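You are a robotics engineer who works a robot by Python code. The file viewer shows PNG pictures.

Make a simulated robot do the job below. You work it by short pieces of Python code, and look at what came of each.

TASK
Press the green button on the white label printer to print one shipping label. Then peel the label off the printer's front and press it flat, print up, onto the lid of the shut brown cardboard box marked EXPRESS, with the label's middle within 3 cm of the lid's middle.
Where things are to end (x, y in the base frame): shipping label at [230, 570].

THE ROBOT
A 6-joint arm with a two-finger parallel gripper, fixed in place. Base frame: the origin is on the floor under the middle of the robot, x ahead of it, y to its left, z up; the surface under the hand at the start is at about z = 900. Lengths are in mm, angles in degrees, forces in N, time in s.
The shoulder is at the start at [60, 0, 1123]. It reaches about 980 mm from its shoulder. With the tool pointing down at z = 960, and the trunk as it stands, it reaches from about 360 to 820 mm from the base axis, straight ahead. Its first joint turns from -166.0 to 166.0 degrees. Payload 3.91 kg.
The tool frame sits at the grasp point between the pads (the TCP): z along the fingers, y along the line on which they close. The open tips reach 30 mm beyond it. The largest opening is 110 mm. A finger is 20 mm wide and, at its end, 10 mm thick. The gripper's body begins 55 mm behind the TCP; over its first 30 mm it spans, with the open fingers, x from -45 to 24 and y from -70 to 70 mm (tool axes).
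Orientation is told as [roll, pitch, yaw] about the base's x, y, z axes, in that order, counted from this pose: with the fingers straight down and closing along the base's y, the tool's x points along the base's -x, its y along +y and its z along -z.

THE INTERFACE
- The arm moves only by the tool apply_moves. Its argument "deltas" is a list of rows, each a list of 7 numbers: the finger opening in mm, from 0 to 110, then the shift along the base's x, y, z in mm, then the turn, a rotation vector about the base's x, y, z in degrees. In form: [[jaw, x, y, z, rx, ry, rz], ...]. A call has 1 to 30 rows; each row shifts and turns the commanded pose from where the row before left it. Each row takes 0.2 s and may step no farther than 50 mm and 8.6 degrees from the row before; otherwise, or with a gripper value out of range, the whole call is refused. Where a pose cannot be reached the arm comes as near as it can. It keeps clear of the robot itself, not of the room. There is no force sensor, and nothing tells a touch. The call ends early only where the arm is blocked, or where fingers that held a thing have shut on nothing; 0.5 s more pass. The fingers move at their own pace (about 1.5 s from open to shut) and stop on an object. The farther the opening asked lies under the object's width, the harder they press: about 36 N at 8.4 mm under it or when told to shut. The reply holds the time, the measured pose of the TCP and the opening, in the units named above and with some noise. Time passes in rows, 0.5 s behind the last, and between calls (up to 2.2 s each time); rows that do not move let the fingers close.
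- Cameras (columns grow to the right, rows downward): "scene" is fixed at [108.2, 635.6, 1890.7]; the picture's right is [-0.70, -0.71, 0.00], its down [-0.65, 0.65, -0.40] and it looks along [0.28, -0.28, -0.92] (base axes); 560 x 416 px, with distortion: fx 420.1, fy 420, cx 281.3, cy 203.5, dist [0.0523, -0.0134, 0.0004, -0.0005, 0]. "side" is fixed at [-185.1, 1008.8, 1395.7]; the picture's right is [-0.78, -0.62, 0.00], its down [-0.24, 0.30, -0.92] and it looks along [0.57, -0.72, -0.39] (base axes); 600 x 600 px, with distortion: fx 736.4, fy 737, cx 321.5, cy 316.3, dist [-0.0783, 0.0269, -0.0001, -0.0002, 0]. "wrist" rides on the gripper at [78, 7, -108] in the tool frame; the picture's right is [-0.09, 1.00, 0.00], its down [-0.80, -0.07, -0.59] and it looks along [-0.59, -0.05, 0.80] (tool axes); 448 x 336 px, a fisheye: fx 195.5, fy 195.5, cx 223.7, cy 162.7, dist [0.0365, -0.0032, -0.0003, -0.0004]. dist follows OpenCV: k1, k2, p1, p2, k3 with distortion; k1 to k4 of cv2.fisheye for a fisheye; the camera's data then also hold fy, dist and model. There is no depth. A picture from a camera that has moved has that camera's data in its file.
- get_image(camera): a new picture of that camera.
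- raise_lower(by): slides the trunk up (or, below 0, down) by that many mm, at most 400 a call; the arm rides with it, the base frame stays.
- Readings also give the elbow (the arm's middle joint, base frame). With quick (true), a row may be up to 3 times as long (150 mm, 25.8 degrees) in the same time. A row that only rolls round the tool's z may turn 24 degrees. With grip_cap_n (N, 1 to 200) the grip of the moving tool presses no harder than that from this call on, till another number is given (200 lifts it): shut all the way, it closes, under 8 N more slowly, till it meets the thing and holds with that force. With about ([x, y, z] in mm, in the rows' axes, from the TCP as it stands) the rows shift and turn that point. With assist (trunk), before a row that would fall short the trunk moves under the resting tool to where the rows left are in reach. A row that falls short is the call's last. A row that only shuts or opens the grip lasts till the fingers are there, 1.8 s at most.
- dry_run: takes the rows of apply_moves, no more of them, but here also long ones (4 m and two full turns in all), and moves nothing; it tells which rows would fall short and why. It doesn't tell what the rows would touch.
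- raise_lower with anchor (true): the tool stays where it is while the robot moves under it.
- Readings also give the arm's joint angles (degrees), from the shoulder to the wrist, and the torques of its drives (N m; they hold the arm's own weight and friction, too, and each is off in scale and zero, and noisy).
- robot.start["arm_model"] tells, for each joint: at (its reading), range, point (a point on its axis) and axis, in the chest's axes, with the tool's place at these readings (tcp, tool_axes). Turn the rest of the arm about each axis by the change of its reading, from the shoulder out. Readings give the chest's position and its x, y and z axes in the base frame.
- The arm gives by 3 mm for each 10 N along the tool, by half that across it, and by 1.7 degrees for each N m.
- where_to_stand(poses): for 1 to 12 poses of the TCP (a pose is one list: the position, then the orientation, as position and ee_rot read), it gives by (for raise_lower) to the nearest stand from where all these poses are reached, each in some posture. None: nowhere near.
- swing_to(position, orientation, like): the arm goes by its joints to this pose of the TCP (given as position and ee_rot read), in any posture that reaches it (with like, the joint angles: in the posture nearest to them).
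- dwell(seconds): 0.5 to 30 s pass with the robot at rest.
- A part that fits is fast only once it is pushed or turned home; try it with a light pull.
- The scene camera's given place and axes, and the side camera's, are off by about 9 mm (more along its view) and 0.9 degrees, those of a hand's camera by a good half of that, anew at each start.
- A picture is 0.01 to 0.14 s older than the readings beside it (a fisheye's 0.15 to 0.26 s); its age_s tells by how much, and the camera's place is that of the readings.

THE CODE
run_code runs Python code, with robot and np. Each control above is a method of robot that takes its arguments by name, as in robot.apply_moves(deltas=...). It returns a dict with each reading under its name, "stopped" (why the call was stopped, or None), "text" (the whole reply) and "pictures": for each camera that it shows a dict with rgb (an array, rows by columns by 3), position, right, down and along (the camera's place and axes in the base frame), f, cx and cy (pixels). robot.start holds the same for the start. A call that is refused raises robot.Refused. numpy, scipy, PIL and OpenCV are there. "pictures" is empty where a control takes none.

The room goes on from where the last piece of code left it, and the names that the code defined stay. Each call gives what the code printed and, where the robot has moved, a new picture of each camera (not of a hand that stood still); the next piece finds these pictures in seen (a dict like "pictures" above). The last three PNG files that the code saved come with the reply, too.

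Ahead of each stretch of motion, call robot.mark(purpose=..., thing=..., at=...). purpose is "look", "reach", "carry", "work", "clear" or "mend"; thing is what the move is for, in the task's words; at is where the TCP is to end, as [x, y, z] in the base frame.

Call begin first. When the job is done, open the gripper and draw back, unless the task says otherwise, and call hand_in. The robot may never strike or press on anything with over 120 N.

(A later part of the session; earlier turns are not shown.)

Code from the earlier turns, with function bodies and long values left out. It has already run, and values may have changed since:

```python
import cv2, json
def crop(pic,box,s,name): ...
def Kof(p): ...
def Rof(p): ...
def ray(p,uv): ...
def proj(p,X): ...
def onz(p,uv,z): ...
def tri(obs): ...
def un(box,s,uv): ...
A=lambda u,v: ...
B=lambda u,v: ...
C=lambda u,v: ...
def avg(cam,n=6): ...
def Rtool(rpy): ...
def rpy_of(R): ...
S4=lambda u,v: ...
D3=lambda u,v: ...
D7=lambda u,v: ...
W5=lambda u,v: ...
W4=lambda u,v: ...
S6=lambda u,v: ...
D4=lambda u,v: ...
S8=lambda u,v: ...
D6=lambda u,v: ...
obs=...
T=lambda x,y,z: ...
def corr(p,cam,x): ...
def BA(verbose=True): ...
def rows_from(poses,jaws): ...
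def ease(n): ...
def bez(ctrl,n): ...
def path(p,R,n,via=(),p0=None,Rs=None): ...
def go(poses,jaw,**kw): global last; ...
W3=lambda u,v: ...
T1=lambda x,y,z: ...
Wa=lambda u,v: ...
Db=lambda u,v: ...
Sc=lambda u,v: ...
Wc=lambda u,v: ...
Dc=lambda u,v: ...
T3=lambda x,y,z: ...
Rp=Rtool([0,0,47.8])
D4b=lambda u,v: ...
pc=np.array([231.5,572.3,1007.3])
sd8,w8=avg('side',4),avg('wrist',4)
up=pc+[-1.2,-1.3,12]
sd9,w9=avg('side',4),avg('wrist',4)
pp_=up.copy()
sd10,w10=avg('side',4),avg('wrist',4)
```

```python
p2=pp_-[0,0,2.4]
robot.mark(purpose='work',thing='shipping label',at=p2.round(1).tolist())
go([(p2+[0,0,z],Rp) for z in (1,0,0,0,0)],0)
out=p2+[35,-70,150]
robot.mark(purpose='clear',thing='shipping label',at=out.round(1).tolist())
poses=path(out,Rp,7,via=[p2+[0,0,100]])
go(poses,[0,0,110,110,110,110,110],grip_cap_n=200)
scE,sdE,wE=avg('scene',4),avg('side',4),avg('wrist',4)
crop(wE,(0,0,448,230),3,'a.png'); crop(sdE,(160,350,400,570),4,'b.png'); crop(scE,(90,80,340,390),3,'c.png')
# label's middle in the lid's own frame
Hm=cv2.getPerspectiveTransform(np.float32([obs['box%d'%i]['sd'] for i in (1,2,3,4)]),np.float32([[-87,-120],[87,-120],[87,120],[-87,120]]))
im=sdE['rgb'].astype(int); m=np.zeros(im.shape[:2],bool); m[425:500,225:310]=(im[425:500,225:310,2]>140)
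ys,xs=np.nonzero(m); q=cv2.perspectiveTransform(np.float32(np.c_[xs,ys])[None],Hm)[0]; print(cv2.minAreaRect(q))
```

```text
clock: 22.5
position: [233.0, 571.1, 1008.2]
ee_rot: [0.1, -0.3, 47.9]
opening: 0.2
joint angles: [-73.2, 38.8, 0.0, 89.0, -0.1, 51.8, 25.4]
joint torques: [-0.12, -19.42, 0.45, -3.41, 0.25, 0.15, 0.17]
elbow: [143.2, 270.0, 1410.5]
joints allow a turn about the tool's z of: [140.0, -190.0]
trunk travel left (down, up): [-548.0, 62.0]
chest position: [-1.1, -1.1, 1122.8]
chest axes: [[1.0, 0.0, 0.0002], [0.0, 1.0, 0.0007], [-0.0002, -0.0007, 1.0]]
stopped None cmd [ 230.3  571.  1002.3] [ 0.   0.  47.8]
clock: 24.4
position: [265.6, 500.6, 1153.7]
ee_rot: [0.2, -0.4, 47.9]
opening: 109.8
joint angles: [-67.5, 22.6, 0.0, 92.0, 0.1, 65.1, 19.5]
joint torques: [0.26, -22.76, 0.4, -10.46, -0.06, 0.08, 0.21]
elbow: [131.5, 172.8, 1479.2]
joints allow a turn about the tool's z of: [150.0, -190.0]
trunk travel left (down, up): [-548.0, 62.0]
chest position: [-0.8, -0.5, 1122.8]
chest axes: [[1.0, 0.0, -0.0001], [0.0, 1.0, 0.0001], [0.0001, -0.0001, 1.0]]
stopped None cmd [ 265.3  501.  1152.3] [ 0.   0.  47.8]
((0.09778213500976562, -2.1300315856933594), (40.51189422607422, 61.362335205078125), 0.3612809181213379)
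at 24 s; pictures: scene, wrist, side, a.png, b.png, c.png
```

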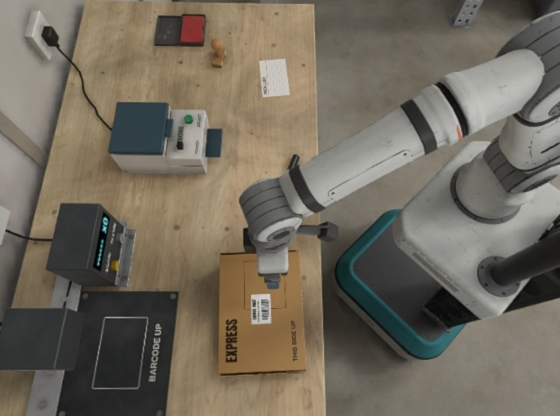

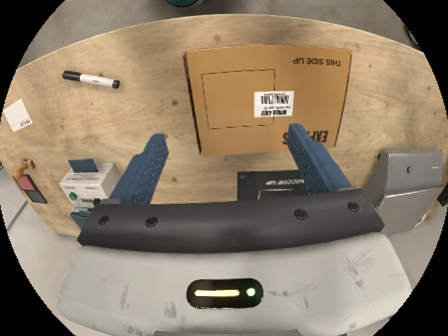

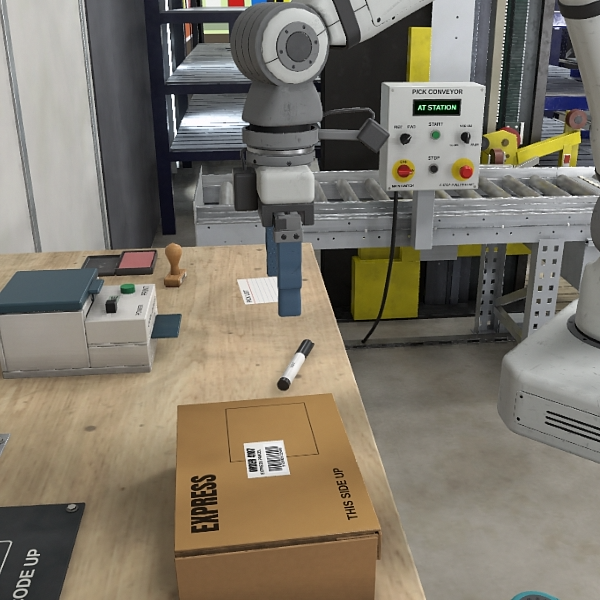

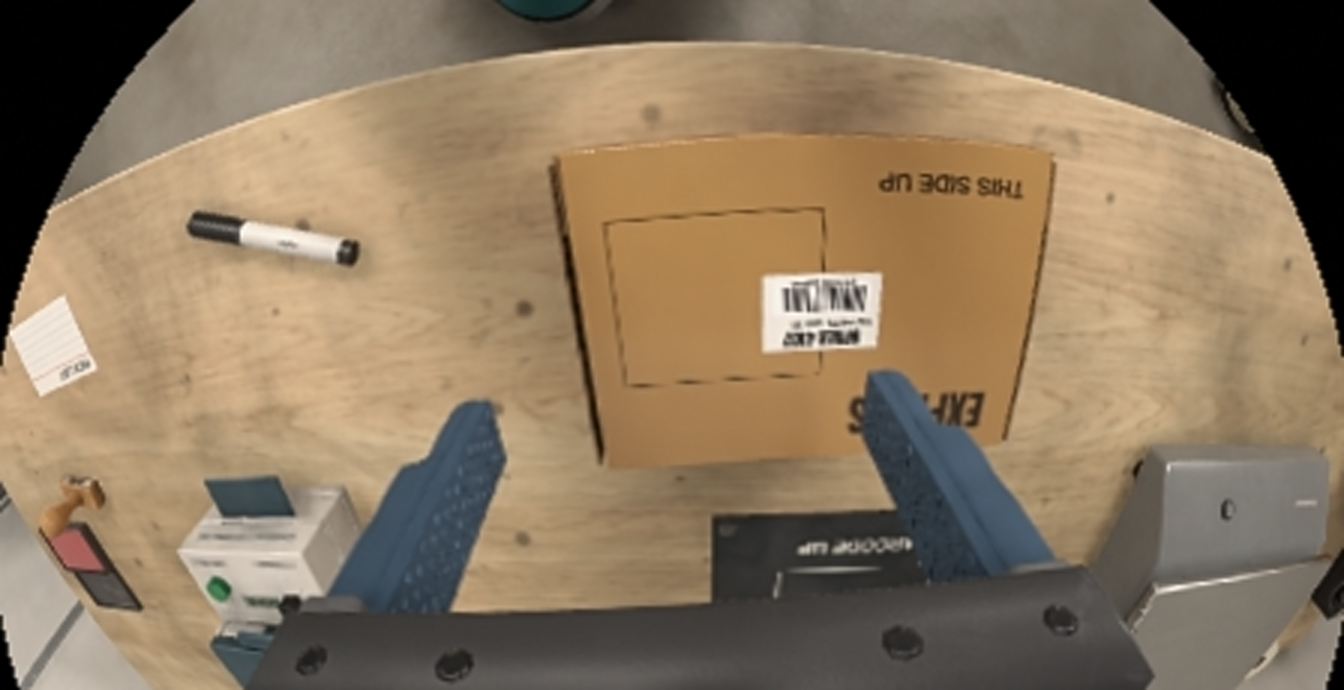

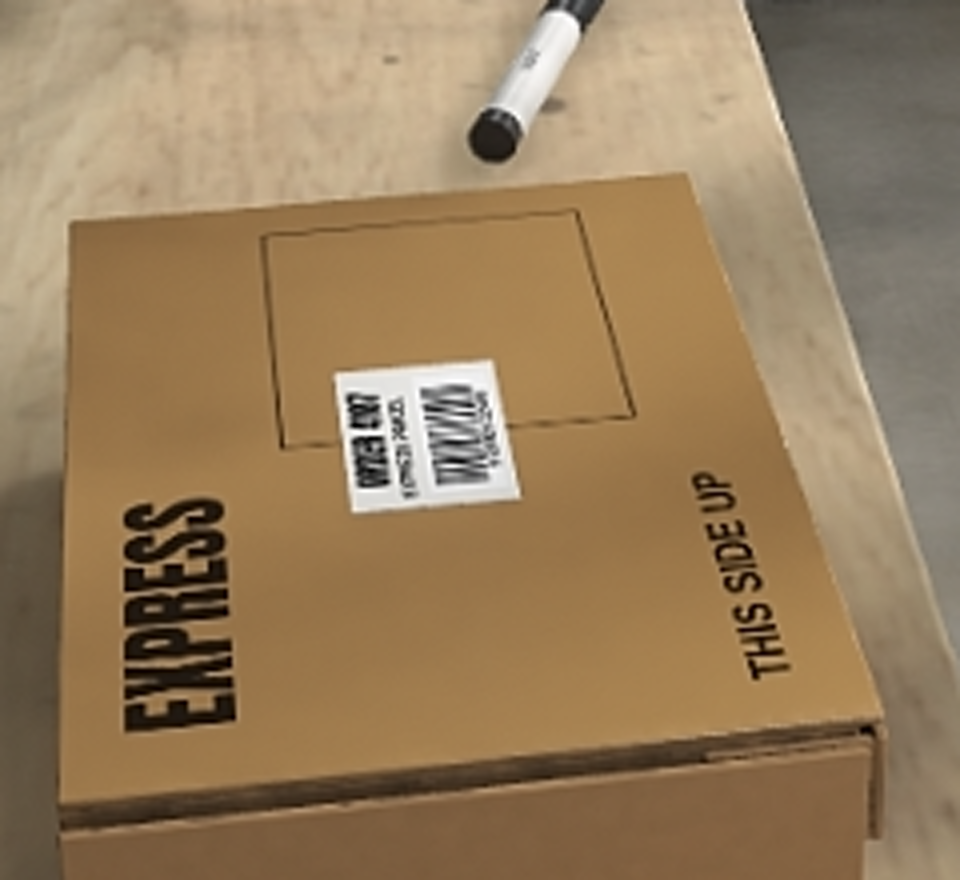

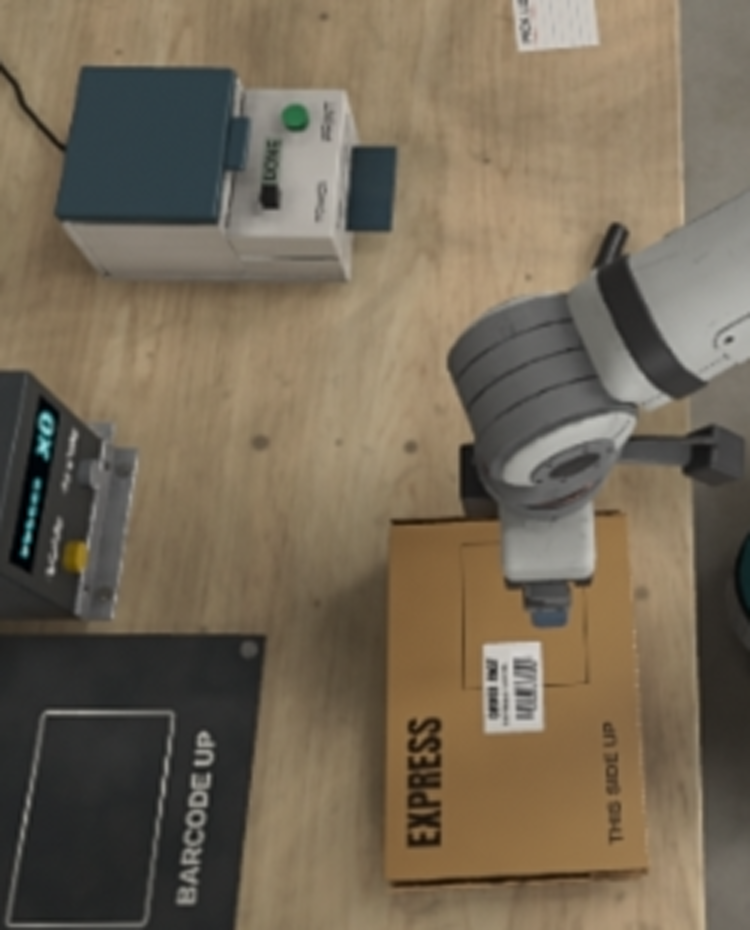

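Request:
hand_in()

```text
Handed in.
```

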